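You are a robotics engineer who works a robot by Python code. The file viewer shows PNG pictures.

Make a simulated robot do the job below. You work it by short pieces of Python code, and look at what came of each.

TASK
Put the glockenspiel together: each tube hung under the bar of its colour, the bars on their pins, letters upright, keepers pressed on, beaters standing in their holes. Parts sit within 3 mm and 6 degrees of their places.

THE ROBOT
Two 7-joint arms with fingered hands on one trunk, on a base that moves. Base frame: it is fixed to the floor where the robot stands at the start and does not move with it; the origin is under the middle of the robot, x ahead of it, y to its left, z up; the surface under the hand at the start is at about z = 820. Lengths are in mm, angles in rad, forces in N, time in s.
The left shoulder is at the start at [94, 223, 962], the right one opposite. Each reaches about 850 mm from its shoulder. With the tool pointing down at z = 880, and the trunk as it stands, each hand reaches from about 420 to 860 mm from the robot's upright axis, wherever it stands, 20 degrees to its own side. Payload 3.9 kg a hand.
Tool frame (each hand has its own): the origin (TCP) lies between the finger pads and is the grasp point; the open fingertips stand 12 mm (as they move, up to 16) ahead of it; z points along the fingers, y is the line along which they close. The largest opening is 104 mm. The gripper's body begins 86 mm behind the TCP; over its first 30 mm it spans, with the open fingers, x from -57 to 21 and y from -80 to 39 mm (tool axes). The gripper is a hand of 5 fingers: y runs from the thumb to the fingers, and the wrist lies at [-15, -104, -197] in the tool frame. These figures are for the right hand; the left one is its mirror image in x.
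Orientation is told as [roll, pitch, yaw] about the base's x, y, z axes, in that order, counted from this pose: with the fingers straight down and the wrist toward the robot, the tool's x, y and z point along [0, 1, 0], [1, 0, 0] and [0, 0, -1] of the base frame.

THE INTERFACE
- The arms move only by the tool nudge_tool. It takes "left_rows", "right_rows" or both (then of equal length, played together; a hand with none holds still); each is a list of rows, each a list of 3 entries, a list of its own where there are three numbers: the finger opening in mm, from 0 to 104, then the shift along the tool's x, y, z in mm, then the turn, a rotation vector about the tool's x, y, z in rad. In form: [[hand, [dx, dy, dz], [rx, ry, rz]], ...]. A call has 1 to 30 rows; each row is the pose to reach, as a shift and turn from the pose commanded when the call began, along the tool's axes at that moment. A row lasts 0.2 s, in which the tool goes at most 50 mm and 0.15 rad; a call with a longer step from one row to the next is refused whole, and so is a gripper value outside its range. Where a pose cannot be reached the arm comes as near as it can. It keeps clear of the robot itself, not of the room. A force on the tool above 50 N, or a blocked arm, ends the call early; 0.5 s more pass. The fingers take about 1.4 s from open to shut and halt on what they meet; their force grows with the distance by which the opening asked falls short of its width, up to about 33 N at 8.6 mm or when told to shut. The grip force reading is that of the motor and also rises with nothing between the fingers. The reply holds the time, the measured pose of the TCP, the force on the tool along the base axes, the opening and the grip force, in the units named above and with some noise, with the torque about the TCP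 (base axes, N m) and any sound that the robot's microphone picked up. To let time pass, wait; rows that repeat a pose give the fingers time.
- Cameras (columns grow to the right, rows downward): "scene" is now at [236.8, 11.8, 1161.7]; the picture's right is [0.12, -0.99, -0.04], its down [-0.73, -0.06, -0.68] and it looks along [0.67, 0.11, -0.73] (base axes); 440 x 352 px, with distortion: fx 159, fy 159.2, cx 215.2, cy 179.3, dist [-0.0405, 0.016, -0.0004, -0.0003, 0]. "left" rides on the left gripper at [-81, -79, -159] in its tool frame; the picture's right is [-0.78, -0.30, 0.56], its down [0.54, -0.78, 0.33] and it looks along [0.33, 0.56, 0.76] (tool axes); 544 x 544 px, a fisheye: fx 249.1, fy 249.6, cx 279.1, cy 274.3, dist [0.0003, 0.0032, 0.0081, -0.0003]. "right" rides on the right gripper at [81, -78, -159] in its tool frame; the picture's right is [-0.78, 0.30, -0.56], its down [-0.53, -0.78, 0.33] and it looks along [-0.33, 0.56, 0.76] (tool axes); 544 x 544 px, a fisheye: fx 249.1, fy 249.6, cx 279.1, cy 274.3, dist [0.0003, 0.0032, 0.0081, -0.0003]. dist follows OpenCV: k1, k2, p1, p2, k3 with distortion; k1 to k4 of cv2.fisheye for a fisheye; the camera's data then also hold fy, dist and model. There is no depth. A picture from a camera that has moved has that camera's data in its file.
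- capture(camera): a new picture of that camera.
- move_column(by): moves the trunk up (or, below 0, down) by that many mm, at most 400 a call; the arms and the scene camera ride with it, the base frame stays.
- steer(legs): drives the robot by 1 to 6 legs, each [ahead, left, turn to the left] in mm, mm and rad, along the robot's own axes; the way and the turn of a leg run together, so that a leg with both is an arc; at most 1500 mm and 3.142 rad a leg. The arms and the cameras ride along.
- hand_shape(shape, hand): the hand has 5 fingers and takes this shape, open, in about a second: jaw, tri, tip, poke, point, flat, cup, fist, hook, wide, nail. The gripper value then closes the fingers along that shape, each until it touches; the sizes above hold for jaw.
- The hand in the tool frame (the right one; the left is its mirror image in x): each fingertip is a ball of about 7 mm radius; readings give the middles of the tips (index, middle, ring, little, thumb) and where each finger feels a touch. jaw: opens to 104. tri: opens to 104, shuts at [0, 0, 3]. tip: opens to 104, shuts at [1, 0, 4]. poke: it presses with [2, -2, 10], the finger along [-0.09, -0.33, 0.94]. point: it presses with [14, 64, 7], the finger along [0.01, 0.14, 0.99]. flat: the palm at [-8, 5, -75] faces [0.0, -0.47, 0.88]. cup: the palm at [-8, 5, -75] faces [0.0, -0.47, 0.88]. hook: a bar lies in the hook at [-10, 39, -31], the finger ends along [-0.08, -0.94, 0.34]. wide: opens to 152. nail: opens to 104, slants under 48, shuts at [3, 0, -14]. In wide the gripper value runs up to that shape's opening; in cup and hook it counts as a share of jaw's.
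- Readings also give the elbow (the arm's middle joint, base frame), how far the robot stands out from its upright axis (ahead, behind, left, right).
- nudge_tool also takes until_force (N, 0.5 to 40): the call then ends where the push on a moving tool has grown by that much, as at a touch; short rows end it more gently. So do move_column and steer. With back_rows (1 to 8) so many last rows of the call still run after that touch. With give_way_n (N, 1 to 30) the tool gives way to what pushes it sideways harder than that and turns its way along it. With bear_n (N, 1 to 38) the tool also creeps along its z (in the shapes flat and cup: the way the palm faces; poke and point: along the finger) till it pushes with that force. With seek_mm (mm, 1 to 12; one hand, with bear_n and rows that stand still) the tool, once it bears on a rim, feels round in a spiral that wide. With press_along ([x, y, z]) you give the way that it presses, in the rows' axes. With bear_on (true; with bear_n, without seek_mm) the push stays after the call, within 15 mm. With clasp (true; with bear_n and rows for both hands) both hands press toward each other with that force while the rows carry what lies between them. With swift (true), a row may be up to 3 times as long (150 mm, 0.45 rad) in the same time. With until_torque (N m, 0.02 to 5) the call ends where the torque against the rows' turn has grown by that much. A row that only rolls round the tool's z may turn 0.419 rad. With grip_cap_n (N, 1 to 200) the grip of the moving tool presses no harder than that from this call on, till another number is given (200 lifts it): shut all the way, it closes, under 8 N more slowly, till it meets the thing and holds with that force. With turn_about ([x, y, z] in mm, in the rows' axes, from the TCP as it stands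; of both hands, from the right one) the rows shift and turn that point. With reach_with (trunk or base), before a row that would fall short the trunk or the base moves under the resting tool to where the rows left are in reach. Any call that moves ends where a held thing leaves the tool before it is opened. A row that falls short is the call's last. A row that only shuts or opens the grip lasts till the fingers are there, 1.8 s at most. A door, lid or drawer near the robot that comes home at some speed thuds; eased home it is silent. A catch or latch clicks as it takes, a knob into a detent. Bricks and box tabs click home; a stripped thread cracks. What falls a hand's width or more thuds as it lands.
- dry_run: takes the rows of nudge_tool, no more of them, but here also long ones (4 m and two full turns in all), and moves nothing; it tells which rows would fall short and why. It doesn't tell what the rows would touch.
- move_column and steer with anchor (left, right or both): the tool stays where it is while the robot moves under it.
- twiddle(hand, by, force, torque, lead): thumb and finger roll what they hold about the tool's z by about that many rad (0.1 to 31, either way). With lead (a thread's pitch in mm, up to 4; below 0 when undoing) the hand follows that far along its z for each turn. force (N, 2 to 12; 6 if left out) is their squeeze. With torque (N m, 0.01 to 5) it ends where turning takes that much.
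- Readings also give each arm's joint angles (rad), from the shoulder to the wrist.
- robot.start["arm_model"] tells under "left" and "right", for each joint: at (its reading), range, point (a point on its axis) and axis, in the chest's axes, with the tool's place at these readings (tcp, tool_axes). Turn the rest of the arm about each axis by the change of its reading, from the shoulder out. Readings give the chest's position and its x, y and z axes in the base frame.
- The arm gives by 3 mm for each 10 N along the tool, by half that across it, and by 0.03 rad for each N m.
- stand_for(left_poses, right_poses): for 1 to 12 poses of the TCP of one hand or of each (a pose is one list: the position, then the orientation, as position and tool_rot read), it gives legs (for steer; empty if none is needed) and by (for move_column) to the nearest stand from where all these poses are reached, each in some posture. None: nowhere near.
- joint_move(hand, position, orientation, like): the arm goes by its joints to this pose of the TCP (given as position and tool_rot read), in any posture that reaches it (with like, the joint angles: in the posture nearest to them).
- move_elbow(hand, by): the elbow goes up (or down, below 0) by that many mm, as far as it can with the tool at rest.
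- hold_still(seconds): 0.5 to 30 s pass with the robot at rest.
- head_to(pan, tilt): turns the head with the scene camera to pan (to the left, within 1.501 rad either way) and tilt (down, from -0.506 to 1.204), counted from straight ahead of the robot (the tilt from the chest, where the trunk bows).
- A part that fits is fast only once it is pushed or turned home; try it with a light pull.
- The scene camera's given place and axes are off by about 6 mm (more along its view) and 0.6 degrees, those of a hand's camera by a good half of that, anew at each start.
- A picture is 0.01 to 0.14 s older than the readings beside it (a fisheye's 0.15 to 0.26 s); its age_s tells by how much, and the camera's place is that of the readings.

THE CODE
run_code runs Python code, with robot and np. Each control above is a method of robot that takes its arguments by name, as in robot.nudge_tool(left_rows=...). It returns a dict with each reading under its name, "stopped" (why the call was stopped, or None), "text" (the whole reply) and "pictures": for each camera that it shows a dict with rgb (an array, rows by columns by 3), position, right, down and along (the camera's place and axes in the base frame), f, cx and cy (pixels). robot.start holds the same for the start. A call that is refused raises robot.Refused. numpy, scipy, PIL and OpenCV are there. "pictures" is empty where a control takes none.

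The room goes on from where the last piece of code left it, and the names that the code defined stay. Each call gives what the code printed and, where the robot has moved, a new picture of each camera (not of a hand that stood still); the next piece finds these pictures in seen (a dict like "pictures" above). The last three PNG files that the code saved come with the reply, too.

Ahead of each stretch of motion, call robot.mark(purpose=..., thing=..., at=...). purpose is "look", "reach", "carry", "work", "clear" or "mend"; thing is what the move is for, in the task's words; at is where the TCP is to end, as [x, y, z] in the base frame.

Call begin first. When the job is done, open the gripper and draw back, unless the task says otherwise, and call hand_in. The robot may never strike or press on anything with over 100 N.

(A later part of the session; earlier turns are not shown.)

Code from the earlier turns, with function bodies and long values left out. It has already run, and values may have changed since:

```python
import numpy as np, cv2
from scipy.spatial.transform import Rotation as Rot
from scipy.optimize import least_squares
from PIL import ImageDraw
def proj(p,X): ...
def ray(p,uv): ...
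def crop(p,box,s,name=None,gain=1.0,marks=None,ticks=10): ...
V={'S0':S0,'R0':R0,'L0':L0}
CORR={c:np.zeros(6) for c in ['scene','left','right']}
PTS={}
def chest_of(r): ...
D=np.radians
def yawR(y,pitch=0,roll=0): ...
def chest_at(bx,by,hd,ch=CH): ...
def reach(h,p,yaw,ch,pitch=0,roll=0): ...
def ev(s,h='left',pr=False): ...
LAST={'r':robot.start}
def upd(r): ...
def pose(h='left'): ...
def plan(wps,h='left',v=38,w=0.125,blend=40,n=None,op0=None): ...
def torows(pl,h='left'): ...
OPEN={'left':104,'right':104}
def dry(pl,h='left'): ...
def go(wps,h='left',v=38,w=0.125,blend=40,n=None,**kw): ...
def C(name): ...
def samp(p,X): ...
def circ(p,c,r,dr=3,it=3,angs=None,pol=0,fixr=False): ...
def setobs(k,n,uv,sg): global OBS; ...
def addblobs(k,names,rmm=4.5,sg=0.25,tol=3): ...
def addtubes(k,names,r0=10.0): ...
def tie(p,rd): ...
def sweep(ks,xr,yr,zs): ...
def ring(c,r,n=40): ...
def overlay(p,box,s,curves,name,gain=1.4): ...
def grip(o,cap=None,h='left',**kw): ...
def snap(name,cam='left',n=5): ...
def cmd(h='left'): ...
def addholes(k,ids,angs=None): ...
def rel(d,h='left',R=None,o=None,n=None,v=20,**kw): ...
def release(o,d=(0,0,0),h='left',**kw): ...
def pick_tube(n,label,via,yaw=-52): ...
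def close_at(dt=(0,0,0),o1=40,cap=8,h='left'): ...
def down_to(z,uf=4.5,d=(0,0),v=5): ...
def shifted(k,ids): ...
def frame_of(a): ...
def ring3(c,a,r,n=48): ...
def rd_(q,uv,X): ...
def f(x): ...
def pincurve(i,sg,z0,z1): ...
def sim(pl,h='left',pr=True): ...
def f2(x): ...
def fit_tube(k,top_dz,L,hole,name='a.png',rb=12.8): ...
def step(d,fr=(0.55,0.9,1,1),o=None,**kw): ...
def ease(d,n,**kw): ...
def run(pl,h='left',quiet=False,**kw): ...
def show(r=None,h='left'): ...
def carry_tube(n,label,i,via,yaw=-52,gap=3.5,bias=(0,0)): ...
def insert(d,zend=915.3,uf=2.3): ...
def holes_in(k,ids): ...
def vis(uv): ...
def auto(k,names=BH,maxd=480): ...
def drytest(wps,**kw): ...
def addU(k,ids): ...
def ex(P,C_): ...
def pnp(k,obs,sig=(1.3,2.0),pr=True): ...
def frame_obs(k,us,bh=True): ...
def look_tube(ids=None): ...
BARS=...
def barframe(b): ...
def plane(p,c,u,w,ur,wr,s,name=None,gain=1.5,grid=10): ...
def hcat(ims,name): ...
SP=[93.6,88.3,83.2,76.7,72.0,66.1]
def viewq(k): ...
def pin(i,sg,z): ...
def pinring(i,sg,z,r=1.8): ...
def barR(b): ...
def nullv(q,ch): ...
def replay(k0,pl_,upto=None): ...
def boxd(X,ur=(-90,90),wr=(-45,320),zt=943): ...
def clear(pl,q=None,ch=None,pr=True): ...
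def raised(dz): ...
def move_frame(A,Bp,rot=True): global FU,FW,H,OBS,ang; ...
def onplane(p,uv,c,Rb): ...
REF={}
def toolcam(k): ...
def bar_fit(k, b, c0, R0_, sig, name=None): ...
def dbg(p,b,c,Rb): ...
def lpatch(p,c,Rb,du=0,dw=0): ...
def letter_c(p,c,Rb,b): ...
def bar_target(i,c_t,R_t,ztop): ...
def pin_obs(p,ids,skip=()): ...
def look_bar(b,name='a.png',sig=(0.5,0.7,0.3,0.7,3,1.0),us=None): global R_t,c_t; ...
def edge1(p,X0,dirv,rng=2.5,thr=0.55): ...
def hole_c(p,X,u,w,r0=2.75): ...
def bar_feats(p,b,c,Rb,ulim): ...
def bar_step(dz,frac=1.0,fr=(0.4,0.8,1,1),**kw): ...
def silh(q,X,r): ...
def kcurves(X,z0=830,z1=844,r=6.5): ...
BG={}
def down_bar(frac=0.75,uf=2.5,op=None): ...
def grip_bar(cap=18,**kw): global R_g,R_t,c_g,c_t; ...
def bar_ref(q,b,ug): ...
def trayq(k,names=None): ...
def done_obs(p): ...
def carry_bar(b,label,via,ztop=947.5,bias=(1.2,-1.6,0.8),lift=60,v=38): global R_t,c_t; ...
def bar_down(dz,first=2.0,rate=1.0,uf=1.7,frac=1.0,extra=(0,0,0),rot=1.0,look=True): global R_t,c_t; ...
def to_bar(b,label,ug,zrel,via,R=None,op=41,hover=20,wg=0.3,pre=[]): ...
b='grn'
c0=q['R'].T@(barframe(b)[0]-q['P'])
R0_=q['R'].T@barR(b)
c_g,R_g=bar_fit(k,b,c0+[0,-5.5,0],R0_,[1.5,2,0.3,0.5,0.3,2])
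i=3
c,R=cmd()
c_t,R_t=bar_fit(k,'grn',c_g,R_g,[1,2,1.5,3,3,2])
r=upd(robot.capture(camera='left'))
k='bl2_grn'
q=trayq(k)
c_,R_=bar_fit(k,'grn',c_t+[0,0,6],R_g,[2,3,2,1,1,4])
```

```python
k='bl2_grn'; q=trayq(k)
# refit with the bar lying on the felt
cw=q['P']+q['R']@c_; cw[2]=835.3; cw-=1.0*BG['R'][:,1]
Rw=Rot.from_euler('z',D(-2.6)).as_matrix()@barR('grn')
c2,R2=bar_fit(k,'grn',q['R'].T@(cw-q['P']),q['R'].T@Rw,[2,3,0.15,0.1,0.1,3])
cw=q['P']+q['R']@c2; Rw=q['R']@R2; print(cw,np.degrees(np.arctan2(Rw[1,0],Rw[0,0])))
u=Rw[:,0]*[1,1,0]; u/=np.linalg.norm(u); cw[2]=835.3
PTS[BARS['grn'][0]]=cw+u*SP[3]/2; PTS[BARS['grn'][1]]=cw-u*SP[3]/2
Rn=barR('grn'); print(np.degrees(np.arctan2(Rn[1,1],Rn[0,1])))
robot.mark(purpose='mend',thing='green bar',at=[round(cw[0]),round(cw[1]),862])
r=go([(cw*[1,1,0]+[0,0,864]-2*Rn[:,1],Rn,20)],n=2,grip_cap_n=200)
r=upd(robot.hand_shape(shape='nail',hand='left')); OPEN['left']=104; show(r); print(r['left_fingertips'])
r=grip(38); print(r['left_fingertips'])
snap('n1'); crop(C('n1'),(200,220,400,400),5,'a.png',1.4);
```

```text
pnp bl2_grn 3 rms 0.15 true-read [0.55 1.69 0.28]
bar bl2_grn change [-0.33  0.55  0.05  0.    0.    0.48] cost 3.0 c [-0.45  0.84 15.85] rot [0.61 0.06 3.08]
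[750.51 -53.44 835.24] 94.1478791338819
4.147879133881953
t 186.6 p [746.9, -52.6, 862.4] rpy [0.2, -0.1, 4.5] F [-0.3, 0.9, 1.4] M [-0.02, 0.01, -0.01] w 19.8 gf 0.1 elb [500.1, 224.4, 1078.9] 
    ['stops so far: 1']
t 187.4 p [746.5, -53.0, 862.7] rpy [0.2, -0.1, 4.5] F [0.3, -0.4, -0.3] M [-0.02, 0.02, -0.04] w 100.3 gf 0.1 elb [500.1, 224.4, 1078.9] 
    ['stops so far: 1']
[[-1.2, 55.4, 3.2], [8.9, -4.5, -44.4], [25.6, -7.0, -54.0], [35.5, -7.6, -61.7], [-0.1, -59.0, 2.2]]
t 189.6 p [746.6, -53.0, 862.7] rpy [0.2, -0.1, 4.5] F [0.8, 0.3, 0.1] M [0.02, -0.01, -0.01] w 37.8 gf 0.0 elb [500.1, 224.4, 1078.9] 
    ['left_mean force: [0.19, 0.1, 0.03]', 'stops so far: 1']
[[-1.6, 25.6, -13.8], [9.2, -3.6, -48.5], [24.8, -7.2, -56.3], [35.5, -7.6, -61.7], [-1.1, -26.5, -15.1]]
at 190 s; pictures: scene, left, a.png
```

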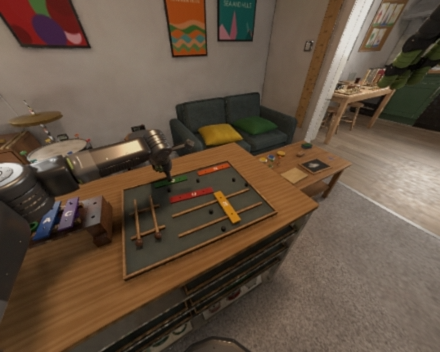

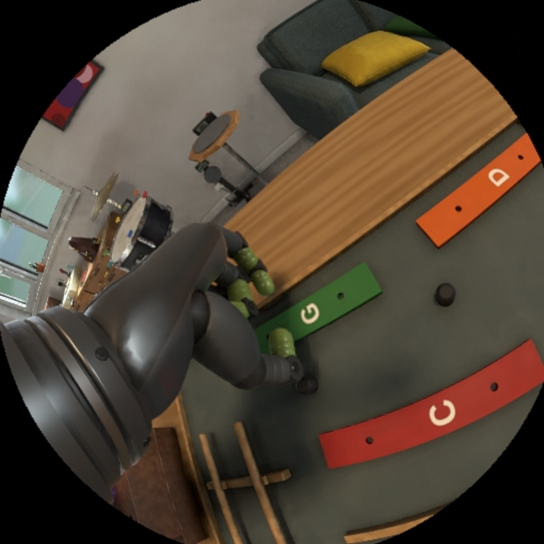

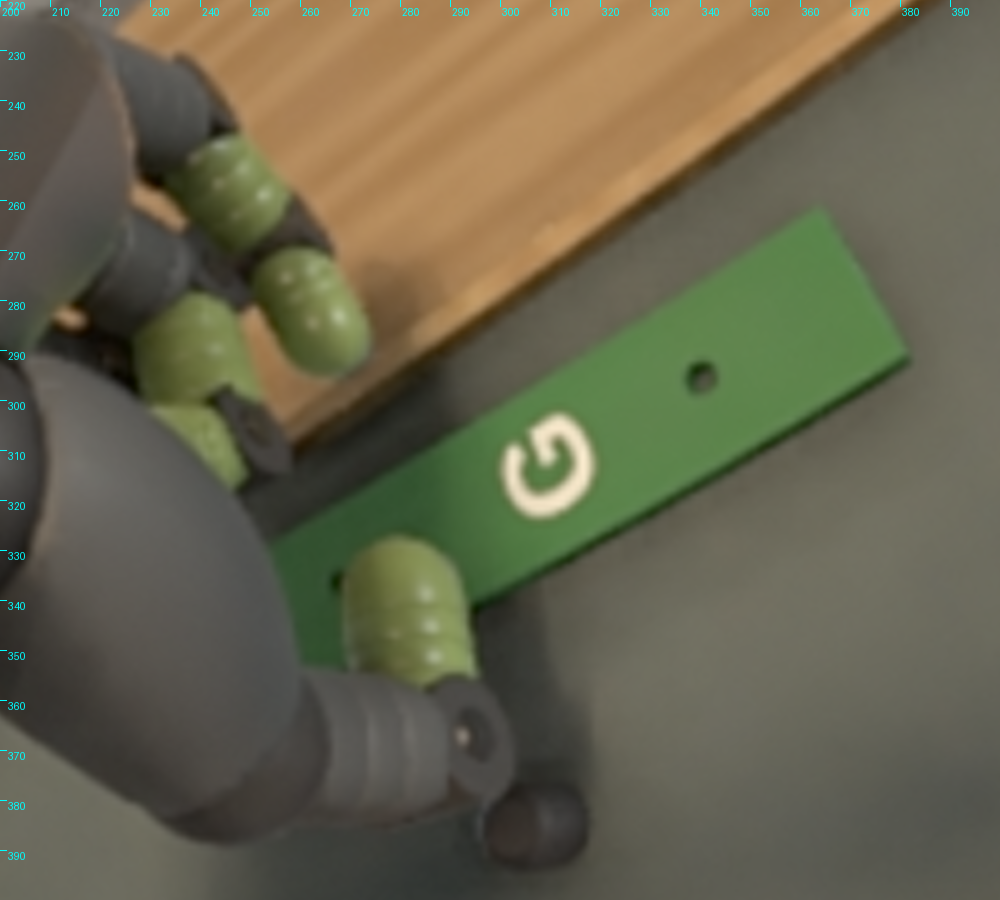

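```python
p=toolcam('n1')
def onx(uv,x): r_=ray(p,np.array(uv,float)); return p['position']+r_*(x-p['position'][0])/r_[0]
for nm,uv,xs in [('thumb knuckle pin',(292.5,367),(-8,-11,-14)),('thumb knuckle centre',(287,368),(-2,-5)),('thumb tip',(280,338),(-1.1,)),('index tip',(265.5,286),(-1.6,)),('index knuckle',(255,266),(-1.6,-4)),('index mid',(247,257),(-1.6,-4))]:
    print(nm,[onx(uv,x).round(1).tolist() for x in xs])
print(proj(p,np.array(LAST['r']['left_fingertips'])))
q=trayq('n1'); print(q['R'].T@(PTS['k1']-q['P']),PTS['k1'], q['R'].T@(barframe('grn')[0]-q['P']))
crop(q,(235,240,330,400),8,'a.png',1.6,marks=list(proj(p,np.array(LAST['r']['left_fingertips'])))+[proj(q,PTS['k1'])]);
s=snap('sc','scene',8); uv=proj(s,pose()[0]); print(uv); crop(s,(uv[0]-40,uv[1]-45,uv[0]+40,uv[1]+25),12,'b.png',1.6);
```

```text
thumb knuckle pin [[-8.0, -45.6, -24.9], [-11.0, -47.0, -30.5], [-14.0, -48.4, -36.1]]
thumb knuckle centre [[-2.0, -43.7, -21.0], [-5.0, -45.1, -26.3]]
thumb tip [[-1.1, -21.4, -15.6]]
index tip [[-1.6, 22.8, -12.8]]
index knuckle [[-1.6, 39.8, -19.0], [-4.0, 36.1, -23.3]]
index mid [[-1.6, 45.3, -26.9], [-4.0, 41.4, -30.9]]
[[263.71 282.61]
 [229.39 311.9 ]
 [205.   325.33]
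 [188.37 331.24]
 [282.72 344.94]]
pnp n1 4 rms 0.13 true-read [0.66 2.2  1.39]
[ 14.56 -52.34  28.43] [693.97 -40.31 835.63] [-3.01  2.99 28.78]
[169.09 176.53]
at 190 s; pictures: a.png, b.png
```

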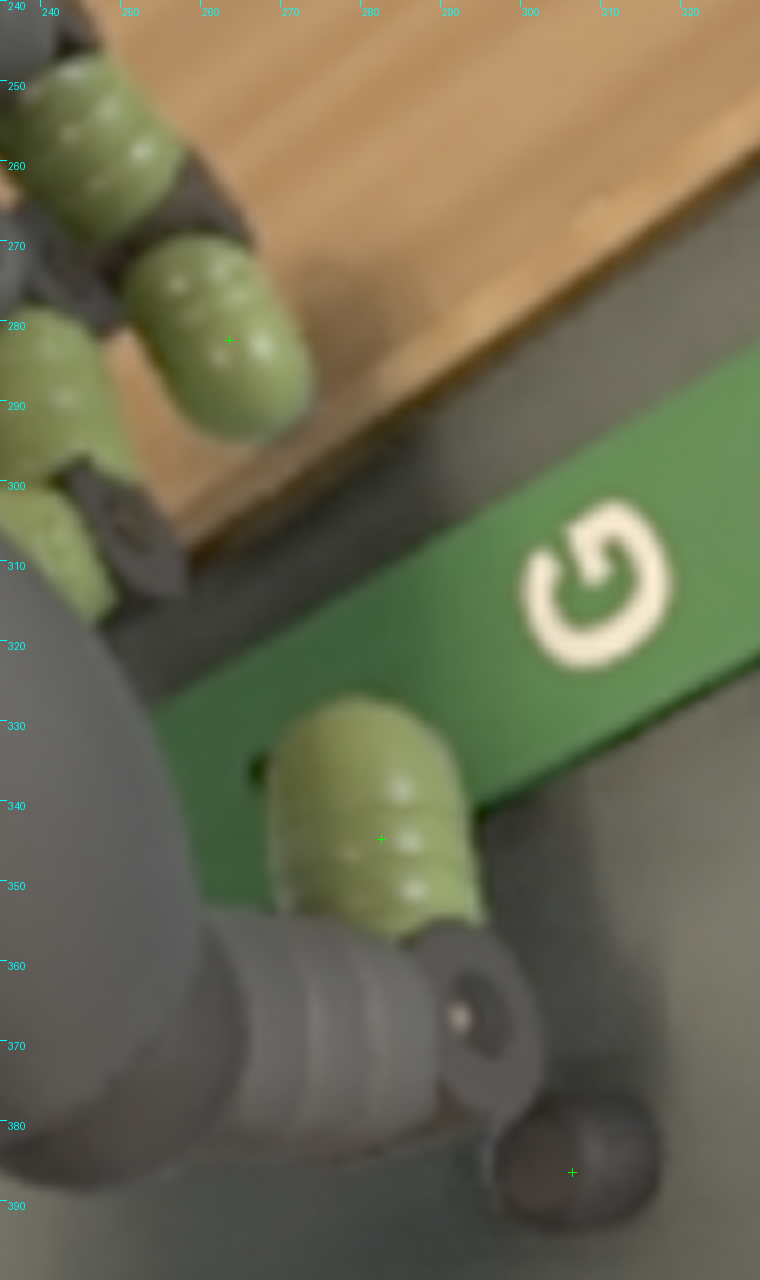

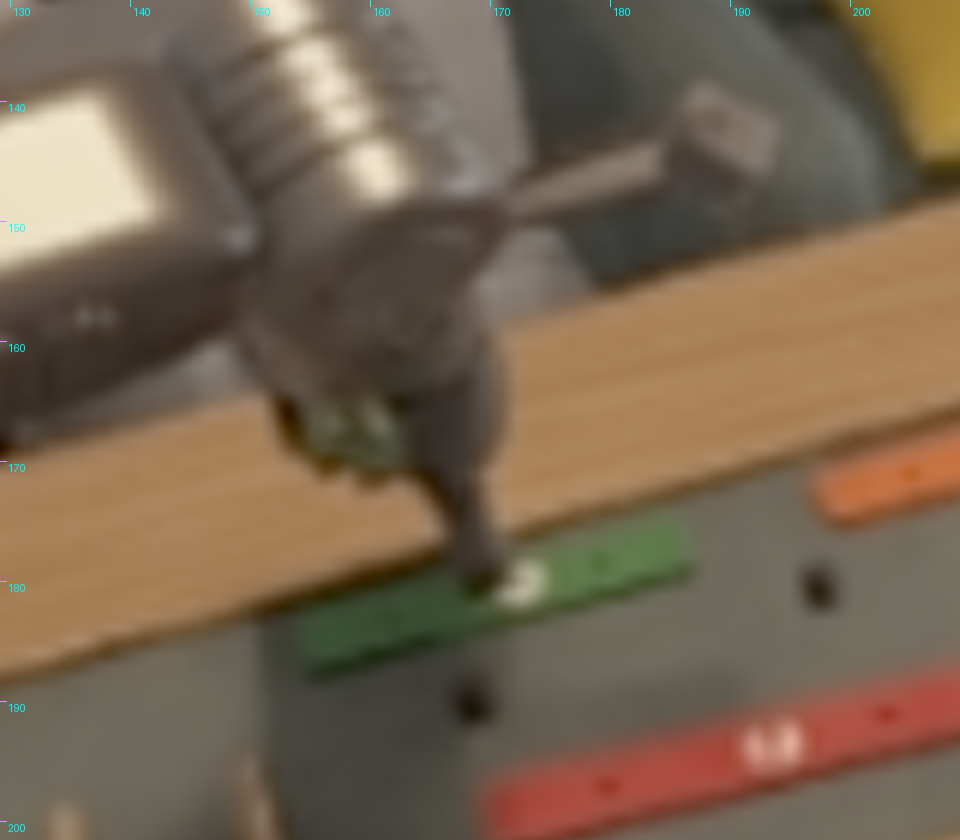

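```python
ims=[]
for k in ['bh_grn','bg_grn','n1']:
    p=toolcam(k); ft=np.array(V[k]['read']['left_fingertips']); im=crop(p,(240,255,320,365),7,None,1.6,marks=list(proj(p,ft)))
    d=ImageDraw.Draw(im)
    for t in ft[[0,1,4]]:
        n=t-p['position']; n/=np.linalg.norm(n)
        for a in (proj(p,np.array(ring3(t,n,7,40)))-[240,255])*7: d.ellipse([a[0]-1,a[1]-1,a[0]+1,a[1]+1],fill=(255,0,0))
    ims.append(im)
hcat(ims,'a.png'); print(p['position'],CORR['left'])
```

```text
[ -77.98  -78.38 -154.64] [-0.43  2.13  3.14 -4.34  0.74 -5.61]
at 190 s; pictures: a.png
```

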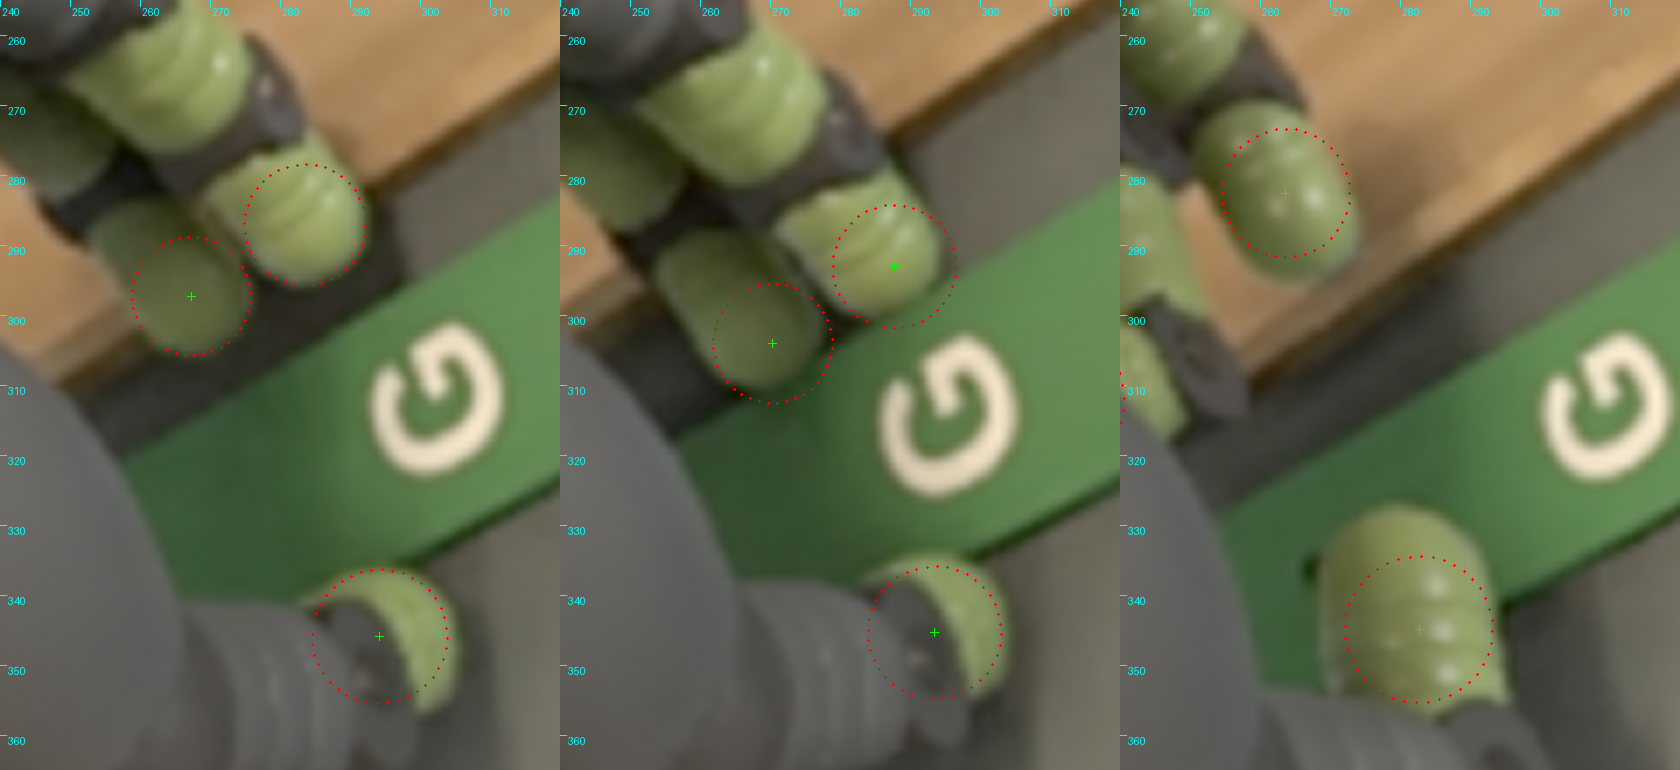

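```python
robot.mark(purpose='mend',thing='green bar',at=[750,-54,824])
R=cmd()[1]; r=step(R@[-1.7,2.0,25],fr=(0.25,0.6,0.9,1,1),o=42); print(r['left_fingertips'])
k='n2'; snap(k); q=trayq(k); print(q['R'].T@(PTS['k1']-q['P']), q['R'].T@(barframe('grn')[0]-q['P']))
def tipsim(k,box=(240,255,330,385),s=7,ids=(0,4)):
    p=toolcam(k); ft=np.array(V[k]['read']['left_fingertips']); im=crop(p,box,s,None,1.6,marks=list(proj(p,ft))); d=ImageDraw.Draw(im)
    for t in ft[list(ids)]:
        n=t-p['position']; n/=np.linalg.norm(n)
        for a in (proj(p,np.array(ring3(t,n,7,40)))-box[:2])*s: d.ellipse([a[0]-1,a[1]-1,a[0]+1,a[1]+1],fill=(255,0,0))
    return im
tipsim(k).save('a.png')
```

```text
t 190.9 p [749.1, -54.3, 838.6] rpy [0.2, -0.1, 4.5] F [0.1, -0.1, 0.2] M [0.02, 0.02, 0.04] w 41.7 gf 0.1 elb [498.6, 218.9, 1068.4] 
    ['stops so far: 1']
[[-0.9, 28.2, -14.0], [9.6, -4.8, -47.7], [24.7, -7.0, -55.6], [35.5, -7.6, -61.7], [-2.1, -27.6, -14.7]]
pnp n2 3 rms 0.17 true-read [0.32 2.28 1.61]
[ 16.03 -54.36   4.58] [-1.53  0.97  4.91]
at 191 s; pictures: scene, left, a.png
```

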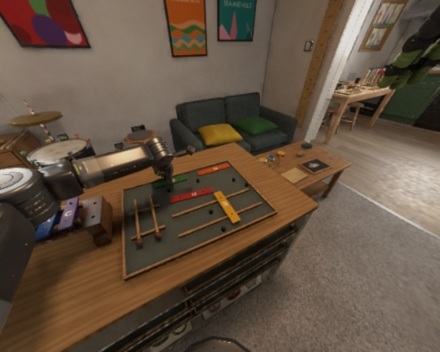

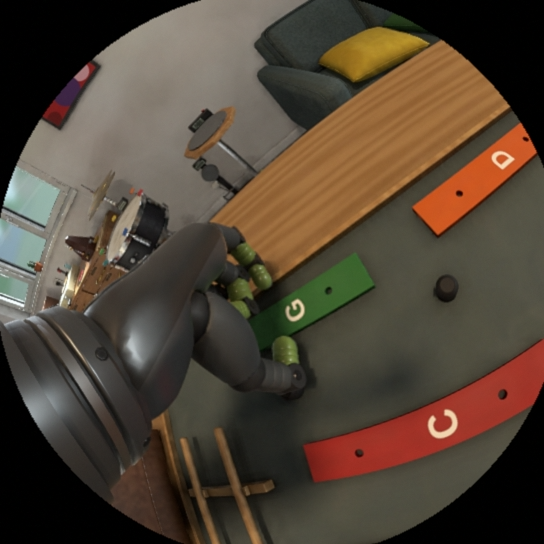

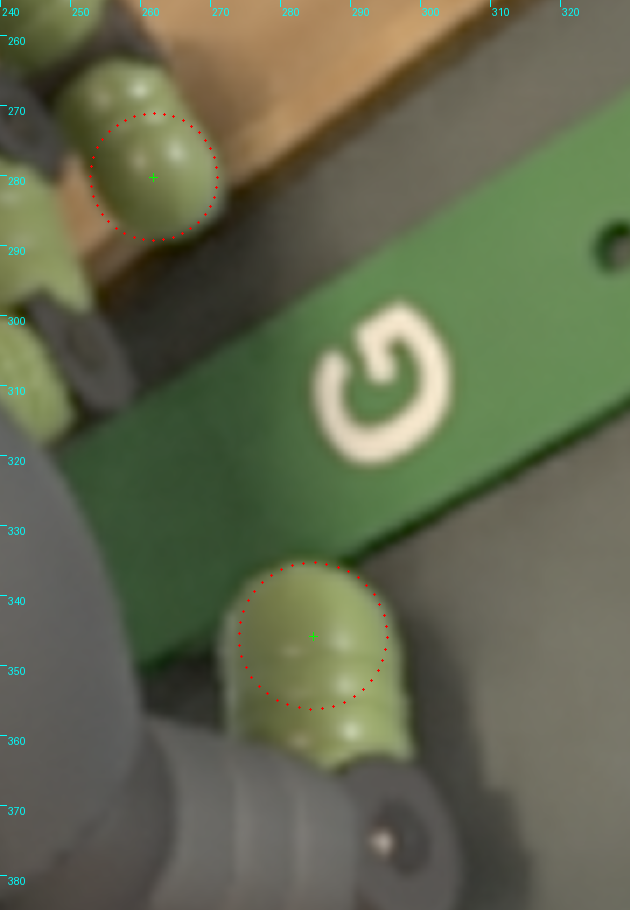

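```python
R=cmd()[1]; c=cmd()[0]
r=run([(c+R@[0,-3.7*a,z],R,42) for a,z in [(0.6,3.5),(1,7),(1,10),(1,12),(1,13.5),(1,15),(1,16.5),(1,18),(1,19)]],until_force=2)
print(r['left_fingertips'])
k='n3'; snap(k); q=trayq(k); print(q['P'],q['R'].T@(PTS['k1']-q['P']), q['R'].T@(barframe('grn')[0]-q['P']))
tipsim(k).save('a.png')
```

```text
t 192.8 p [745.6, -54.6, 825.9] rpy [0.2, -0.2, 4.5] F [-0.5, -1.0, 0.9] M [-0.01, -0.07, 0.0] w 41.5 gf 0.0 elb [499.9, 219.8, 1057.4] STOP: stopped in row 7 (left hand): the force on the tool changed by as much as was asked; the commanded pose now li
    ['left_touch: [[-1.5, 37.4, -9.8], -, -, -, -]', 'stops so far: 1']
[[-0.9, 28.2, -14.0], [9.6, -4.8, -47.7], [24.7, -7.0, -55.6], [35.5, -7.6, -61.7], [-2.1, -27.6, -14.7]]
pnp n3 3 rms 0.20 true-read [0.12 1.46 0.44]
[745.72 -53.14 826.34] [ 16.91 -50.54  -9.42] [-0.64  4.79 -8.95]
at 193 s; pictures: scene, left, a.png
```

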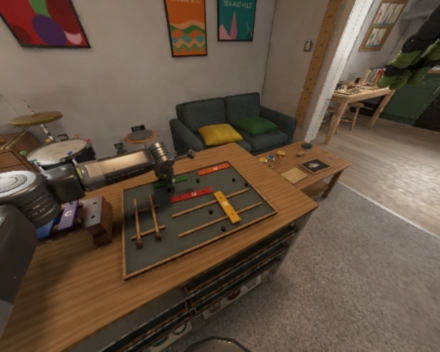

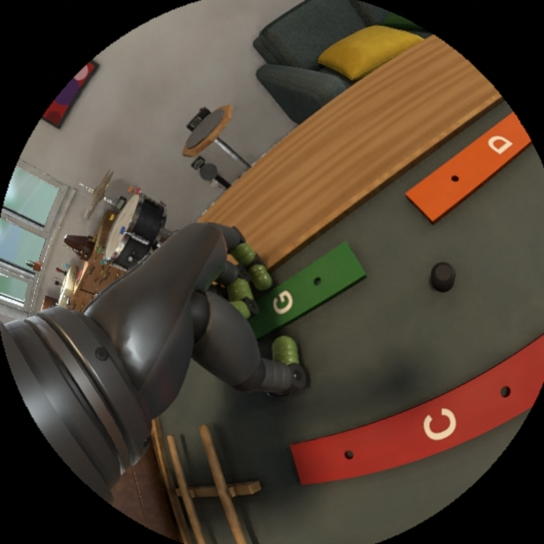

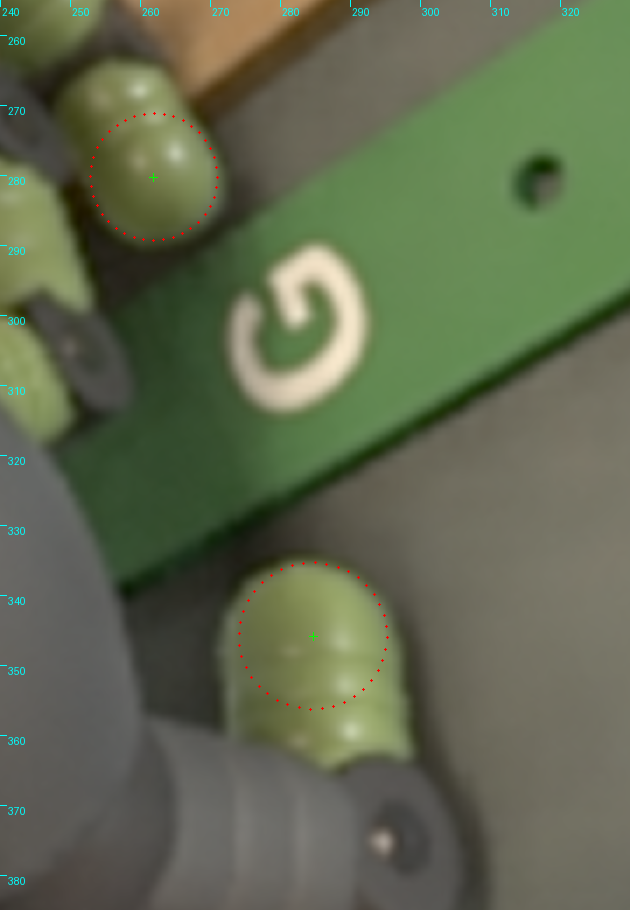

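```python
R=cmd()[1]; c=cmd()[0]
r=run([(c+R@np.array(d),R,42) for d in [(-0.4,-2.2,0.8),(-0.9,-5,1.8),(-1.6,-8,2.4),(-2.2,-11,2.6),(-2.4,-12,2.6),(-2.4,-12,2.6)]],until_force=8)
print(r['left_fingertips'])
def refit(b,k,q,dw=(0,0,0),sig=(2,3,0.15,0.1,0.1,3)):
    cw=barframe(b)[0]+dw; c2,R2=bar_fit(k,b,q['R'].T@(cw-q['P']),q['R'].T@barR(b),sig)
    cw2=q['P']+q['R']@c2; Rw=q['R']@R2; u=Rw[:,0]*[1,1,0]; u/=np.linalg.norm(u); cw2[2]=cw[2]; i=BARS[b][2]
    PTS[BARS[b][0]]=cw2+u*SP[i]/2; PTS[BARS[b][1]]=cw2-u*SP[i]/2; print(cw2,np.degrees(np.arctan2(u[1],u[0]))); return c2,R2
k='n4'; snap(k); q=trayq(k); print(q['P'],q['R'].T@(PTS['k1']-q['P']))
c2,R2=refit('grn',k,q,R@[-1,-9.5,0])
hcat([tipsim(k),dbg(toolcam(k),'grn',c2,R2)],'a.png')
```

```text
t 194.2 p [735.7, -58.1, 824.3] rpy [0.2, -0.2, 4.5] F [0.7, -0.3, 0.6] M [-0.04, -0.01, -0.01] w 42.2 gf 0.0 elb [498.4, 224.1, 1057.4] 
    ['left_touch: [[-0.8, 23.1, -11.1], -, -, -, -]', 'stops so far: 1']
[[-0.9, 28.2, -14.0], [9.6, -4.8, -47.7], [24.7, -7.0, -55.6], [35.5, -7.6, -61.7], [-2.1, -27.6, -14.7]]
pnp n4 3 rms 0.19 true-read [-0.29  2.32  0.12]
[735.41 -55.78 824.42] [ 18.76 -40.05 -11.26]
bar n4 change [0.4  1.81 0.02 0.   0.   0.78] cost 4.8 c [  0.57   7.59 -10.83] rot [ 0.21 -0.26  1.17]
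[742.89 -54.67 835.3 ] 93.3681727806196
at 194 s; pictures: scene, left, a.png
```

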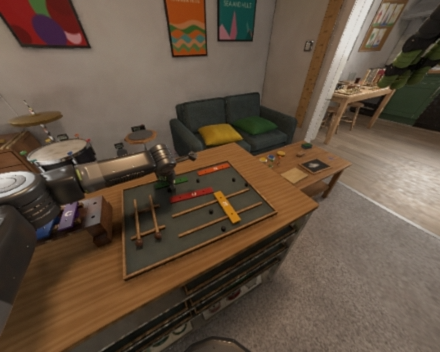

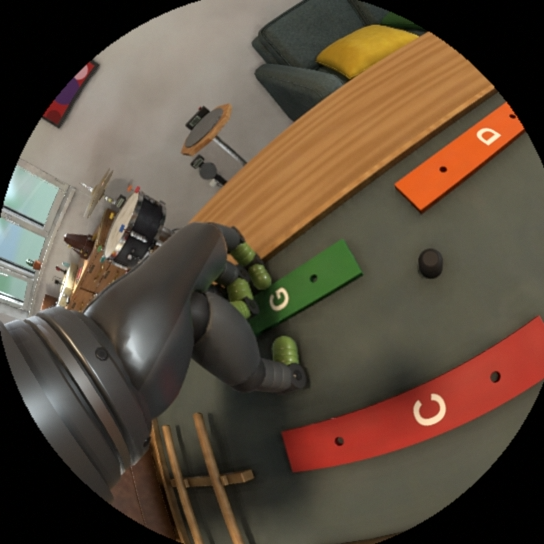

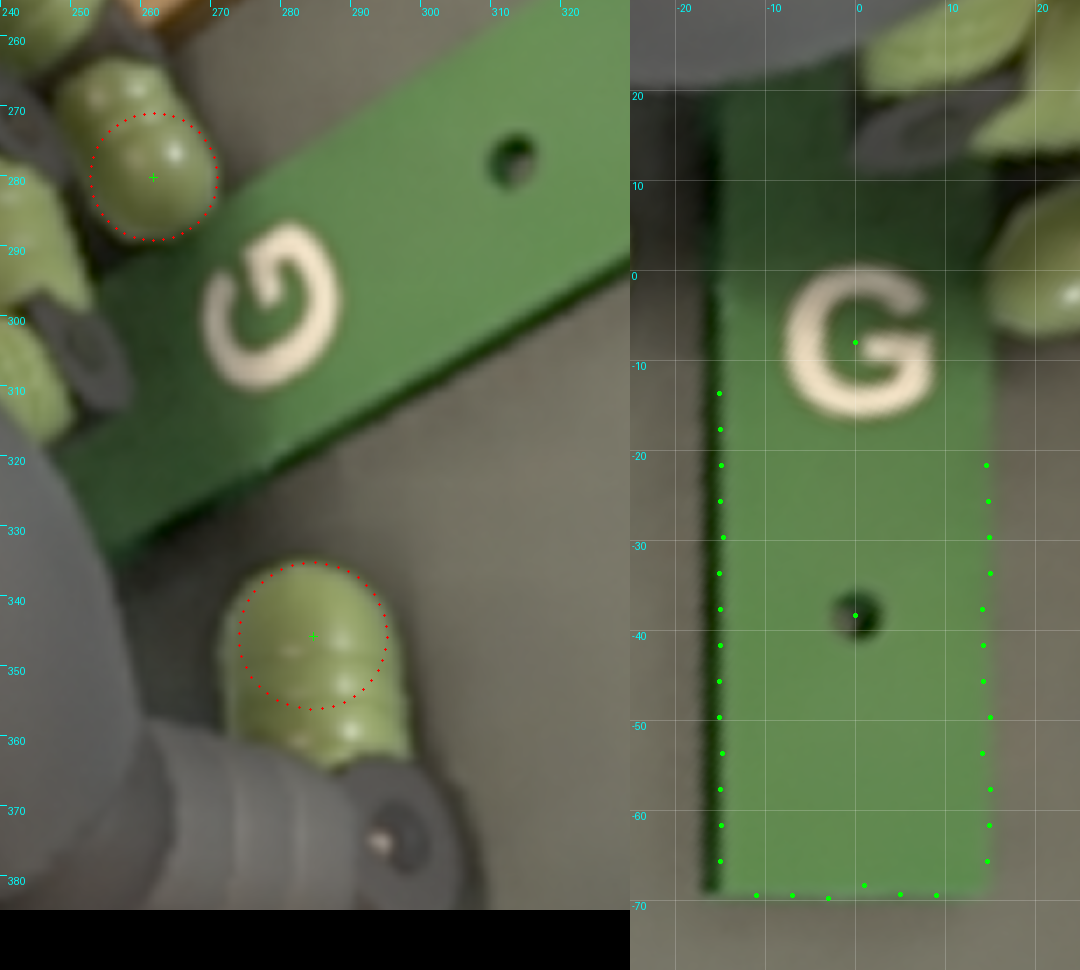

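```python
R=cmd()[1]; c=cmd()[0]
t=c+R@[1.8,1.5,1.6]
r=run([(c+R@[1.4,1.5,0.3],R,42),(t,R,42),(t,R,42),(t,R,42),(t,R,42)],bear_n=3)
print(r['left_fingertips'])
k='n5'; snap(k); q=trayq(k); print(q['P'],q['R'].T@(PTS['k1']-q['P']))
c2,R2=refit('grn',k,q)
hcat([tipsim(k),dbg(toolcam(k),'grn',c2,R2)],'a.png')
```

```text
t 195.5 p [735.9, -55.3, 821.7] rpy [0.2, -0.4, 4.4] F [-1.1, -0.4, 2.9] M [0.04, -0.15, -0.03] w 41.3 gf 0.0 elb [500.7, 221.8, 1056.3] 
    ['left_mean force: [-0.9, -0.72, 3.7]', 'left_touch: [[0.0, 47.6, -13.8], -, -, -, -]', 'stops so far: 1']
[[-0.9, 28.2, -14.0], [9.6, -4.8, -47.7], [24.7, -7.0, -55.6], [35.5, -7.6, -61.7], [-2.1, -27.6, -14.7]]
pnp n5 3 rms 0.22 true-read [-0.32  0.44  0.5 ]
[735.58 -54.86 822.2 ] [ 17.77 -40.24 -13.71]
bar n5 change [-0.08 -1.57  0.07  0.01  0.01 -0.14] cost 7.7 c [ -0.41   5.85 -12.97] rot [ 0.46 -0.15  0.95]
[741.34 -54.85 835.3 ] 93.5068767180013
at 196 s; pictures: scene, a.png
```

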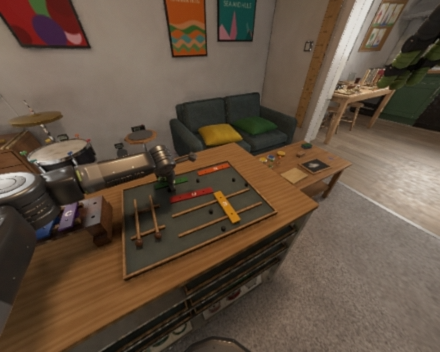

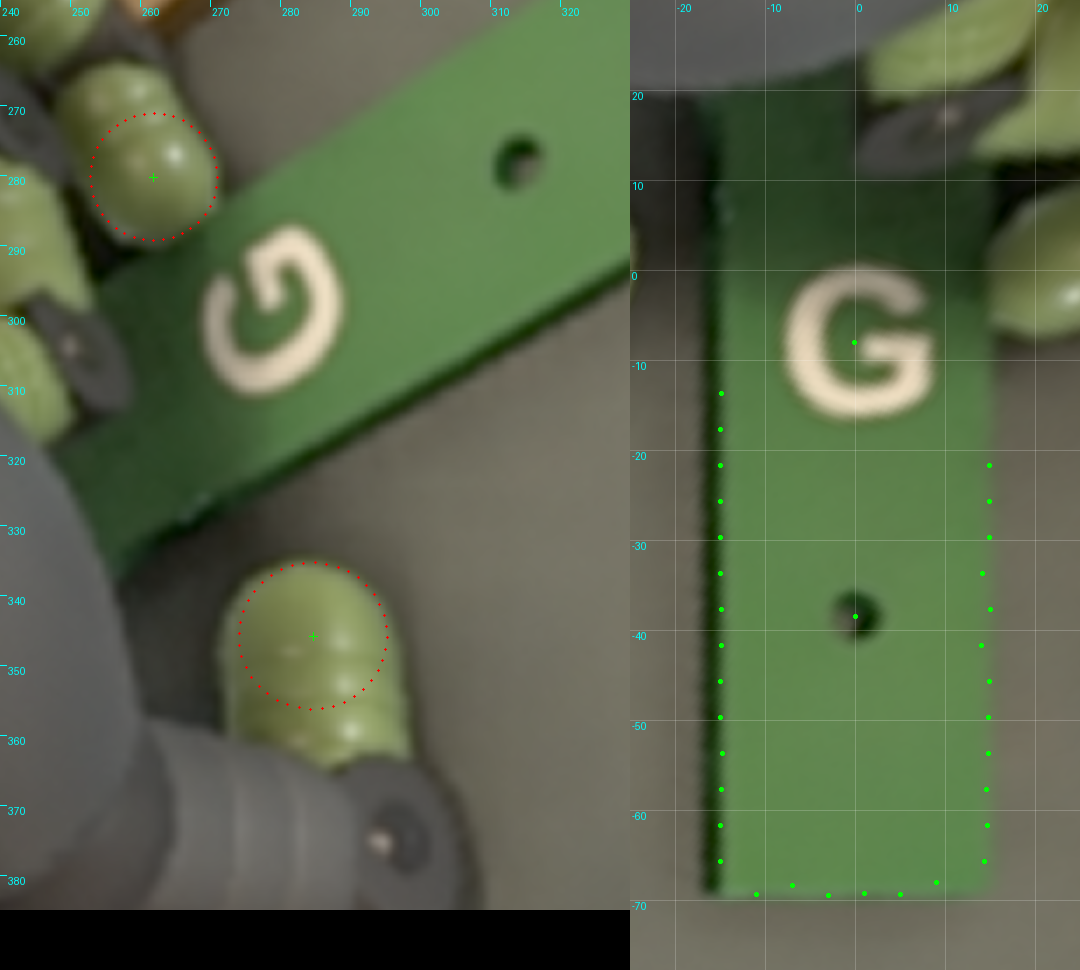

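```python
R=cmd()[1]; c=cmd()[0]; t=c+R@[0.6,-2.5,0]
r=run([(t,R,42),(t,R,42),(t,R,42),(t,R,0)],bear_n=3,grip_cap_n=5)
print(r['left_fingertips'])
k='n6'; snap(k); q=trayq(k); print(q['P'],q['R'].T@(PTS['k1']-q['P']))
c_g,R_g=bar_fit(k,'grn',c2+[-0.5,-5,0],R2,[1.5,3,1.5,2,1,3])
hcat([tipsim(k),dbg(toolcam(k),'grn',c_g,R_g)],'a.png')
```

```text
t 197.5 p [732.6, -55.3, 821.5] rpy [0.2, -0.1, 4.5] F [0.3, 0.1, 3.3] M [-0.02, -0.01, 0.02] w 26.2 gf 5.2 elb [498.6, 225.9, 1054.9] 
    ['left_mean force: [0.78, 0.02, 2.35]', 'left_touch: [[-1.9, 13.1, -10.1], -, -, -, [0.8, -16.0, -11.6]]', 'stops so far: 1']
[[-2.2, 18.5, -13.8], [8.6, -3.7, -49.3], [25.0, -7.2, -57.0], [36.2, -8.6, -64.7], [-2.9, -23.5, -14.9]]
pnp n6 3 rms 0.21 true-read [0.77 1.52 0.52]
[733.37 -53.78 822.02] [ 16.61 -38.17 -13.63]
bar n6 change [-0.59 -1.5   0.4  -1.01  0.39 -1.37] cost 3.0 c [ -1.59  -0.91 -12.58] rot [-0.54  0.24 -0.42]
at 197 s; pictures: scene, left, a.png
```

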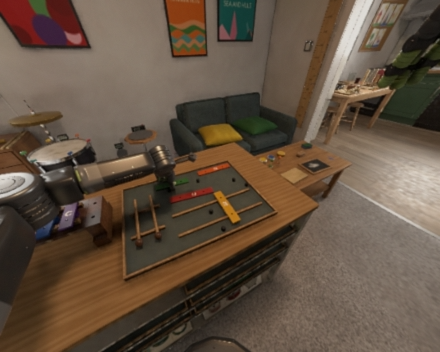

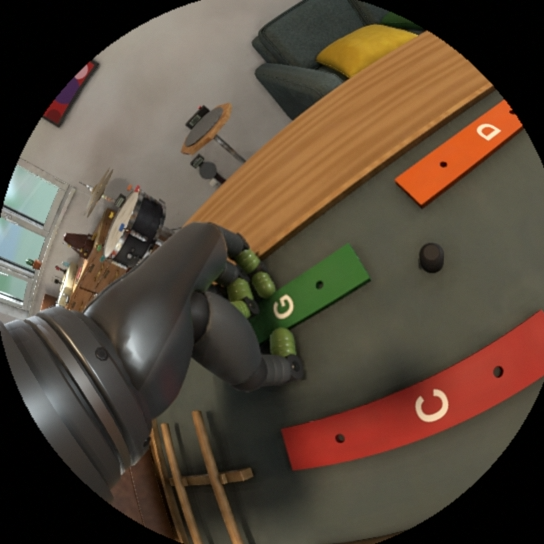

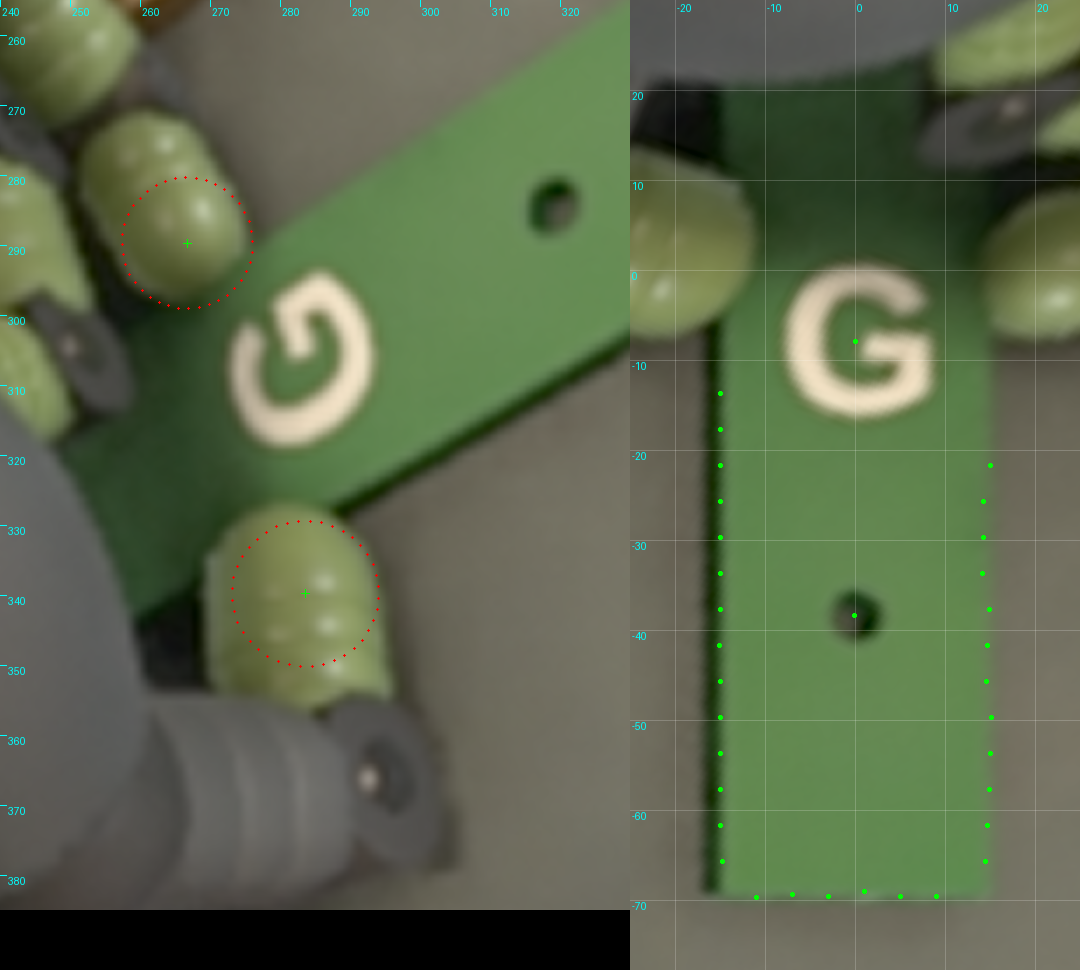

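```python
robot.mark(purpose='carry',thing='green bar',at=bar_target(3,c_g,R_g,926)[0].round().tolist())
c,R=cmd(); r=run([(c+[0,0,z],R,0) for z in (8,15,16)])
print(r['left_fingertips'])
k='n7'; snap(k); c_t,R_t=bar_fit(k,'grn',c_g,R_g,[1,2,1.5,3,3,2])
hcat([tipsim(k),dbg(toolcam(k),'grn',c_t,R_t)],'a.png')
```

```text
t 198.4 p [732.7, -53.9, 835.2] rpy [0.2, 0.1, 4.5] F [-0.6, 0.0, -1.2] M [0.02, 0.04, 0.0] w 25.2 gf 5.2 elb [500.8, 228.0, 1058.3] 
    ['left_touch: [[0.1, 15.0, -8.9], -, -, -, [0.9, -14.8, -7.5]]', 'stops so far: 1']
[[-3.3, 20.6, -13.5], [9.0, -4.3, -57.2], [25.5, -5.6, -63.3], [35.3, -6.2, -69.1], [-2.0, -20.9, -15.3]]
bar n7 change [  0.51   3.03   2.64 -11.22   3.45  -0.21] cost 57.0 c [-2.05 -0.97 -9.33] rot [-11.78   3.65  -0.64]
at 198 s; pictures: scene, left, a.png
```

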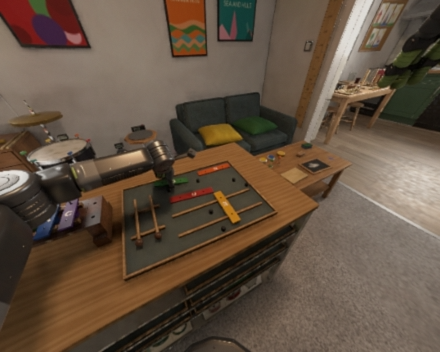

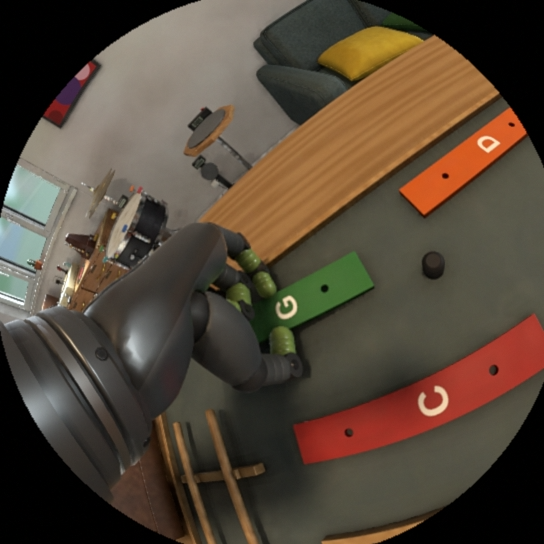

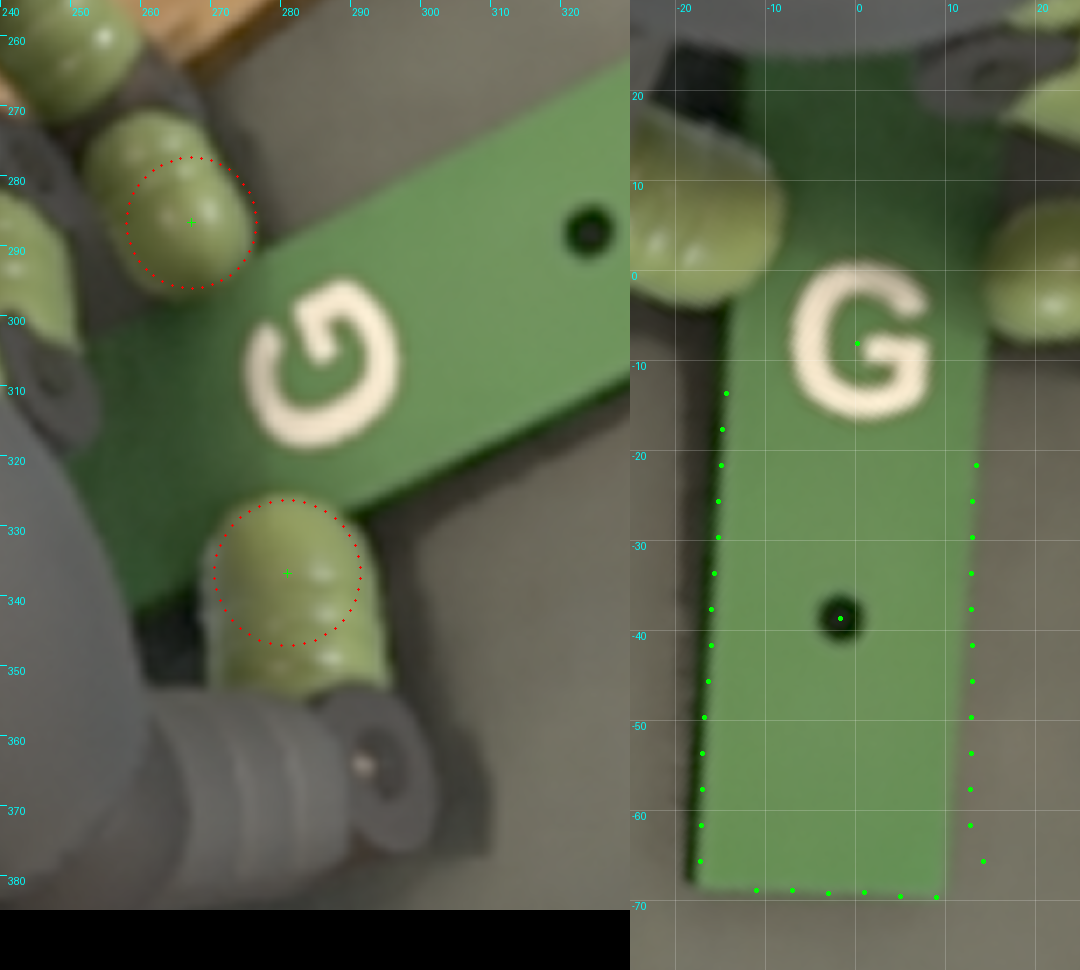

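```python
def bar_fit1(k,b,c0,R0_,sig,x0,its=4):
    p=toolcam(k); x=np.array(x0,float); piv=c0*[1,1,1]+R0_[:,2]*2.5
    def ps(x): dR=Rot.from_rotvec(np.radians(x[3:])).as_matrix(); return dR@(c0-piv)+piv+x[:3],dR@R0_
    for it in range(its):
        c,Rb=ps(x); F=bar_feats(p,b,c,Rb,REF[b]['ulim'])
        def f(x):
            c,Rb=ps(x); r_=[]
            for kk,v in F.items():
                if kk not in REF[b]: continue
                e=(onplane(p,v[1],c,Rb)-REF[b][kk])/v[2]
                r_+=list(e) if isinstance(kk,str) else [e[1] if kk[0]=='s' else e[0]]
            return np.concatenate([r_,x/np.array(sig)])
        s=least_squares(f,x,loss='soft_l1'); x=s.x
    return s.cost,x,ps(x)
def bar_fit(k,b,c0,R0_,sig,name=None):
    best=bar_fit1(k,b,c0,R0_,sig,np.zeros(6))
    if best[0]>7:
        for x0 in [(0,0,0,0,a,g) for a,g in [(0,3),(0,-3),(4,0),(-4,0),(4,3),(-4,3),(4,-3),(-4,-3),(8,0),(-8,0)]]+[(0,3,0,0,0,0),(0,-3,0,0,0,0)]:
            t=bar_fit1(k,b,c0,R0_,sig,x0,3)
            if t[0]<best[0]: best=t
            if best[0]<5: break
    c,Rb=best[2]; print('bar',k,'change',best[1],'cost %.1f'%best[0],'c',c,'rot',np.degrees(Rot.from_matrix(Rb).as_rotvec()))
    return c,Rb
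k='n8'; snap(k); c_t,R_t=bar_fit(k,'grn',c_g,R_g,[1,2,1.0,3,5,4])
hcat([tipsim(k),dbg(toolcam(k),'grn',c_t,R_t)],'a.png')
```

```text
bar n8 change [-0.3   0.32  1.86 -3.49  9.42  0.76] cost 4.7 c [ -2.3   -0.75 -10.68] rot [-4.06  9.64  0.38]
at 198 s; pictures: a.png
```

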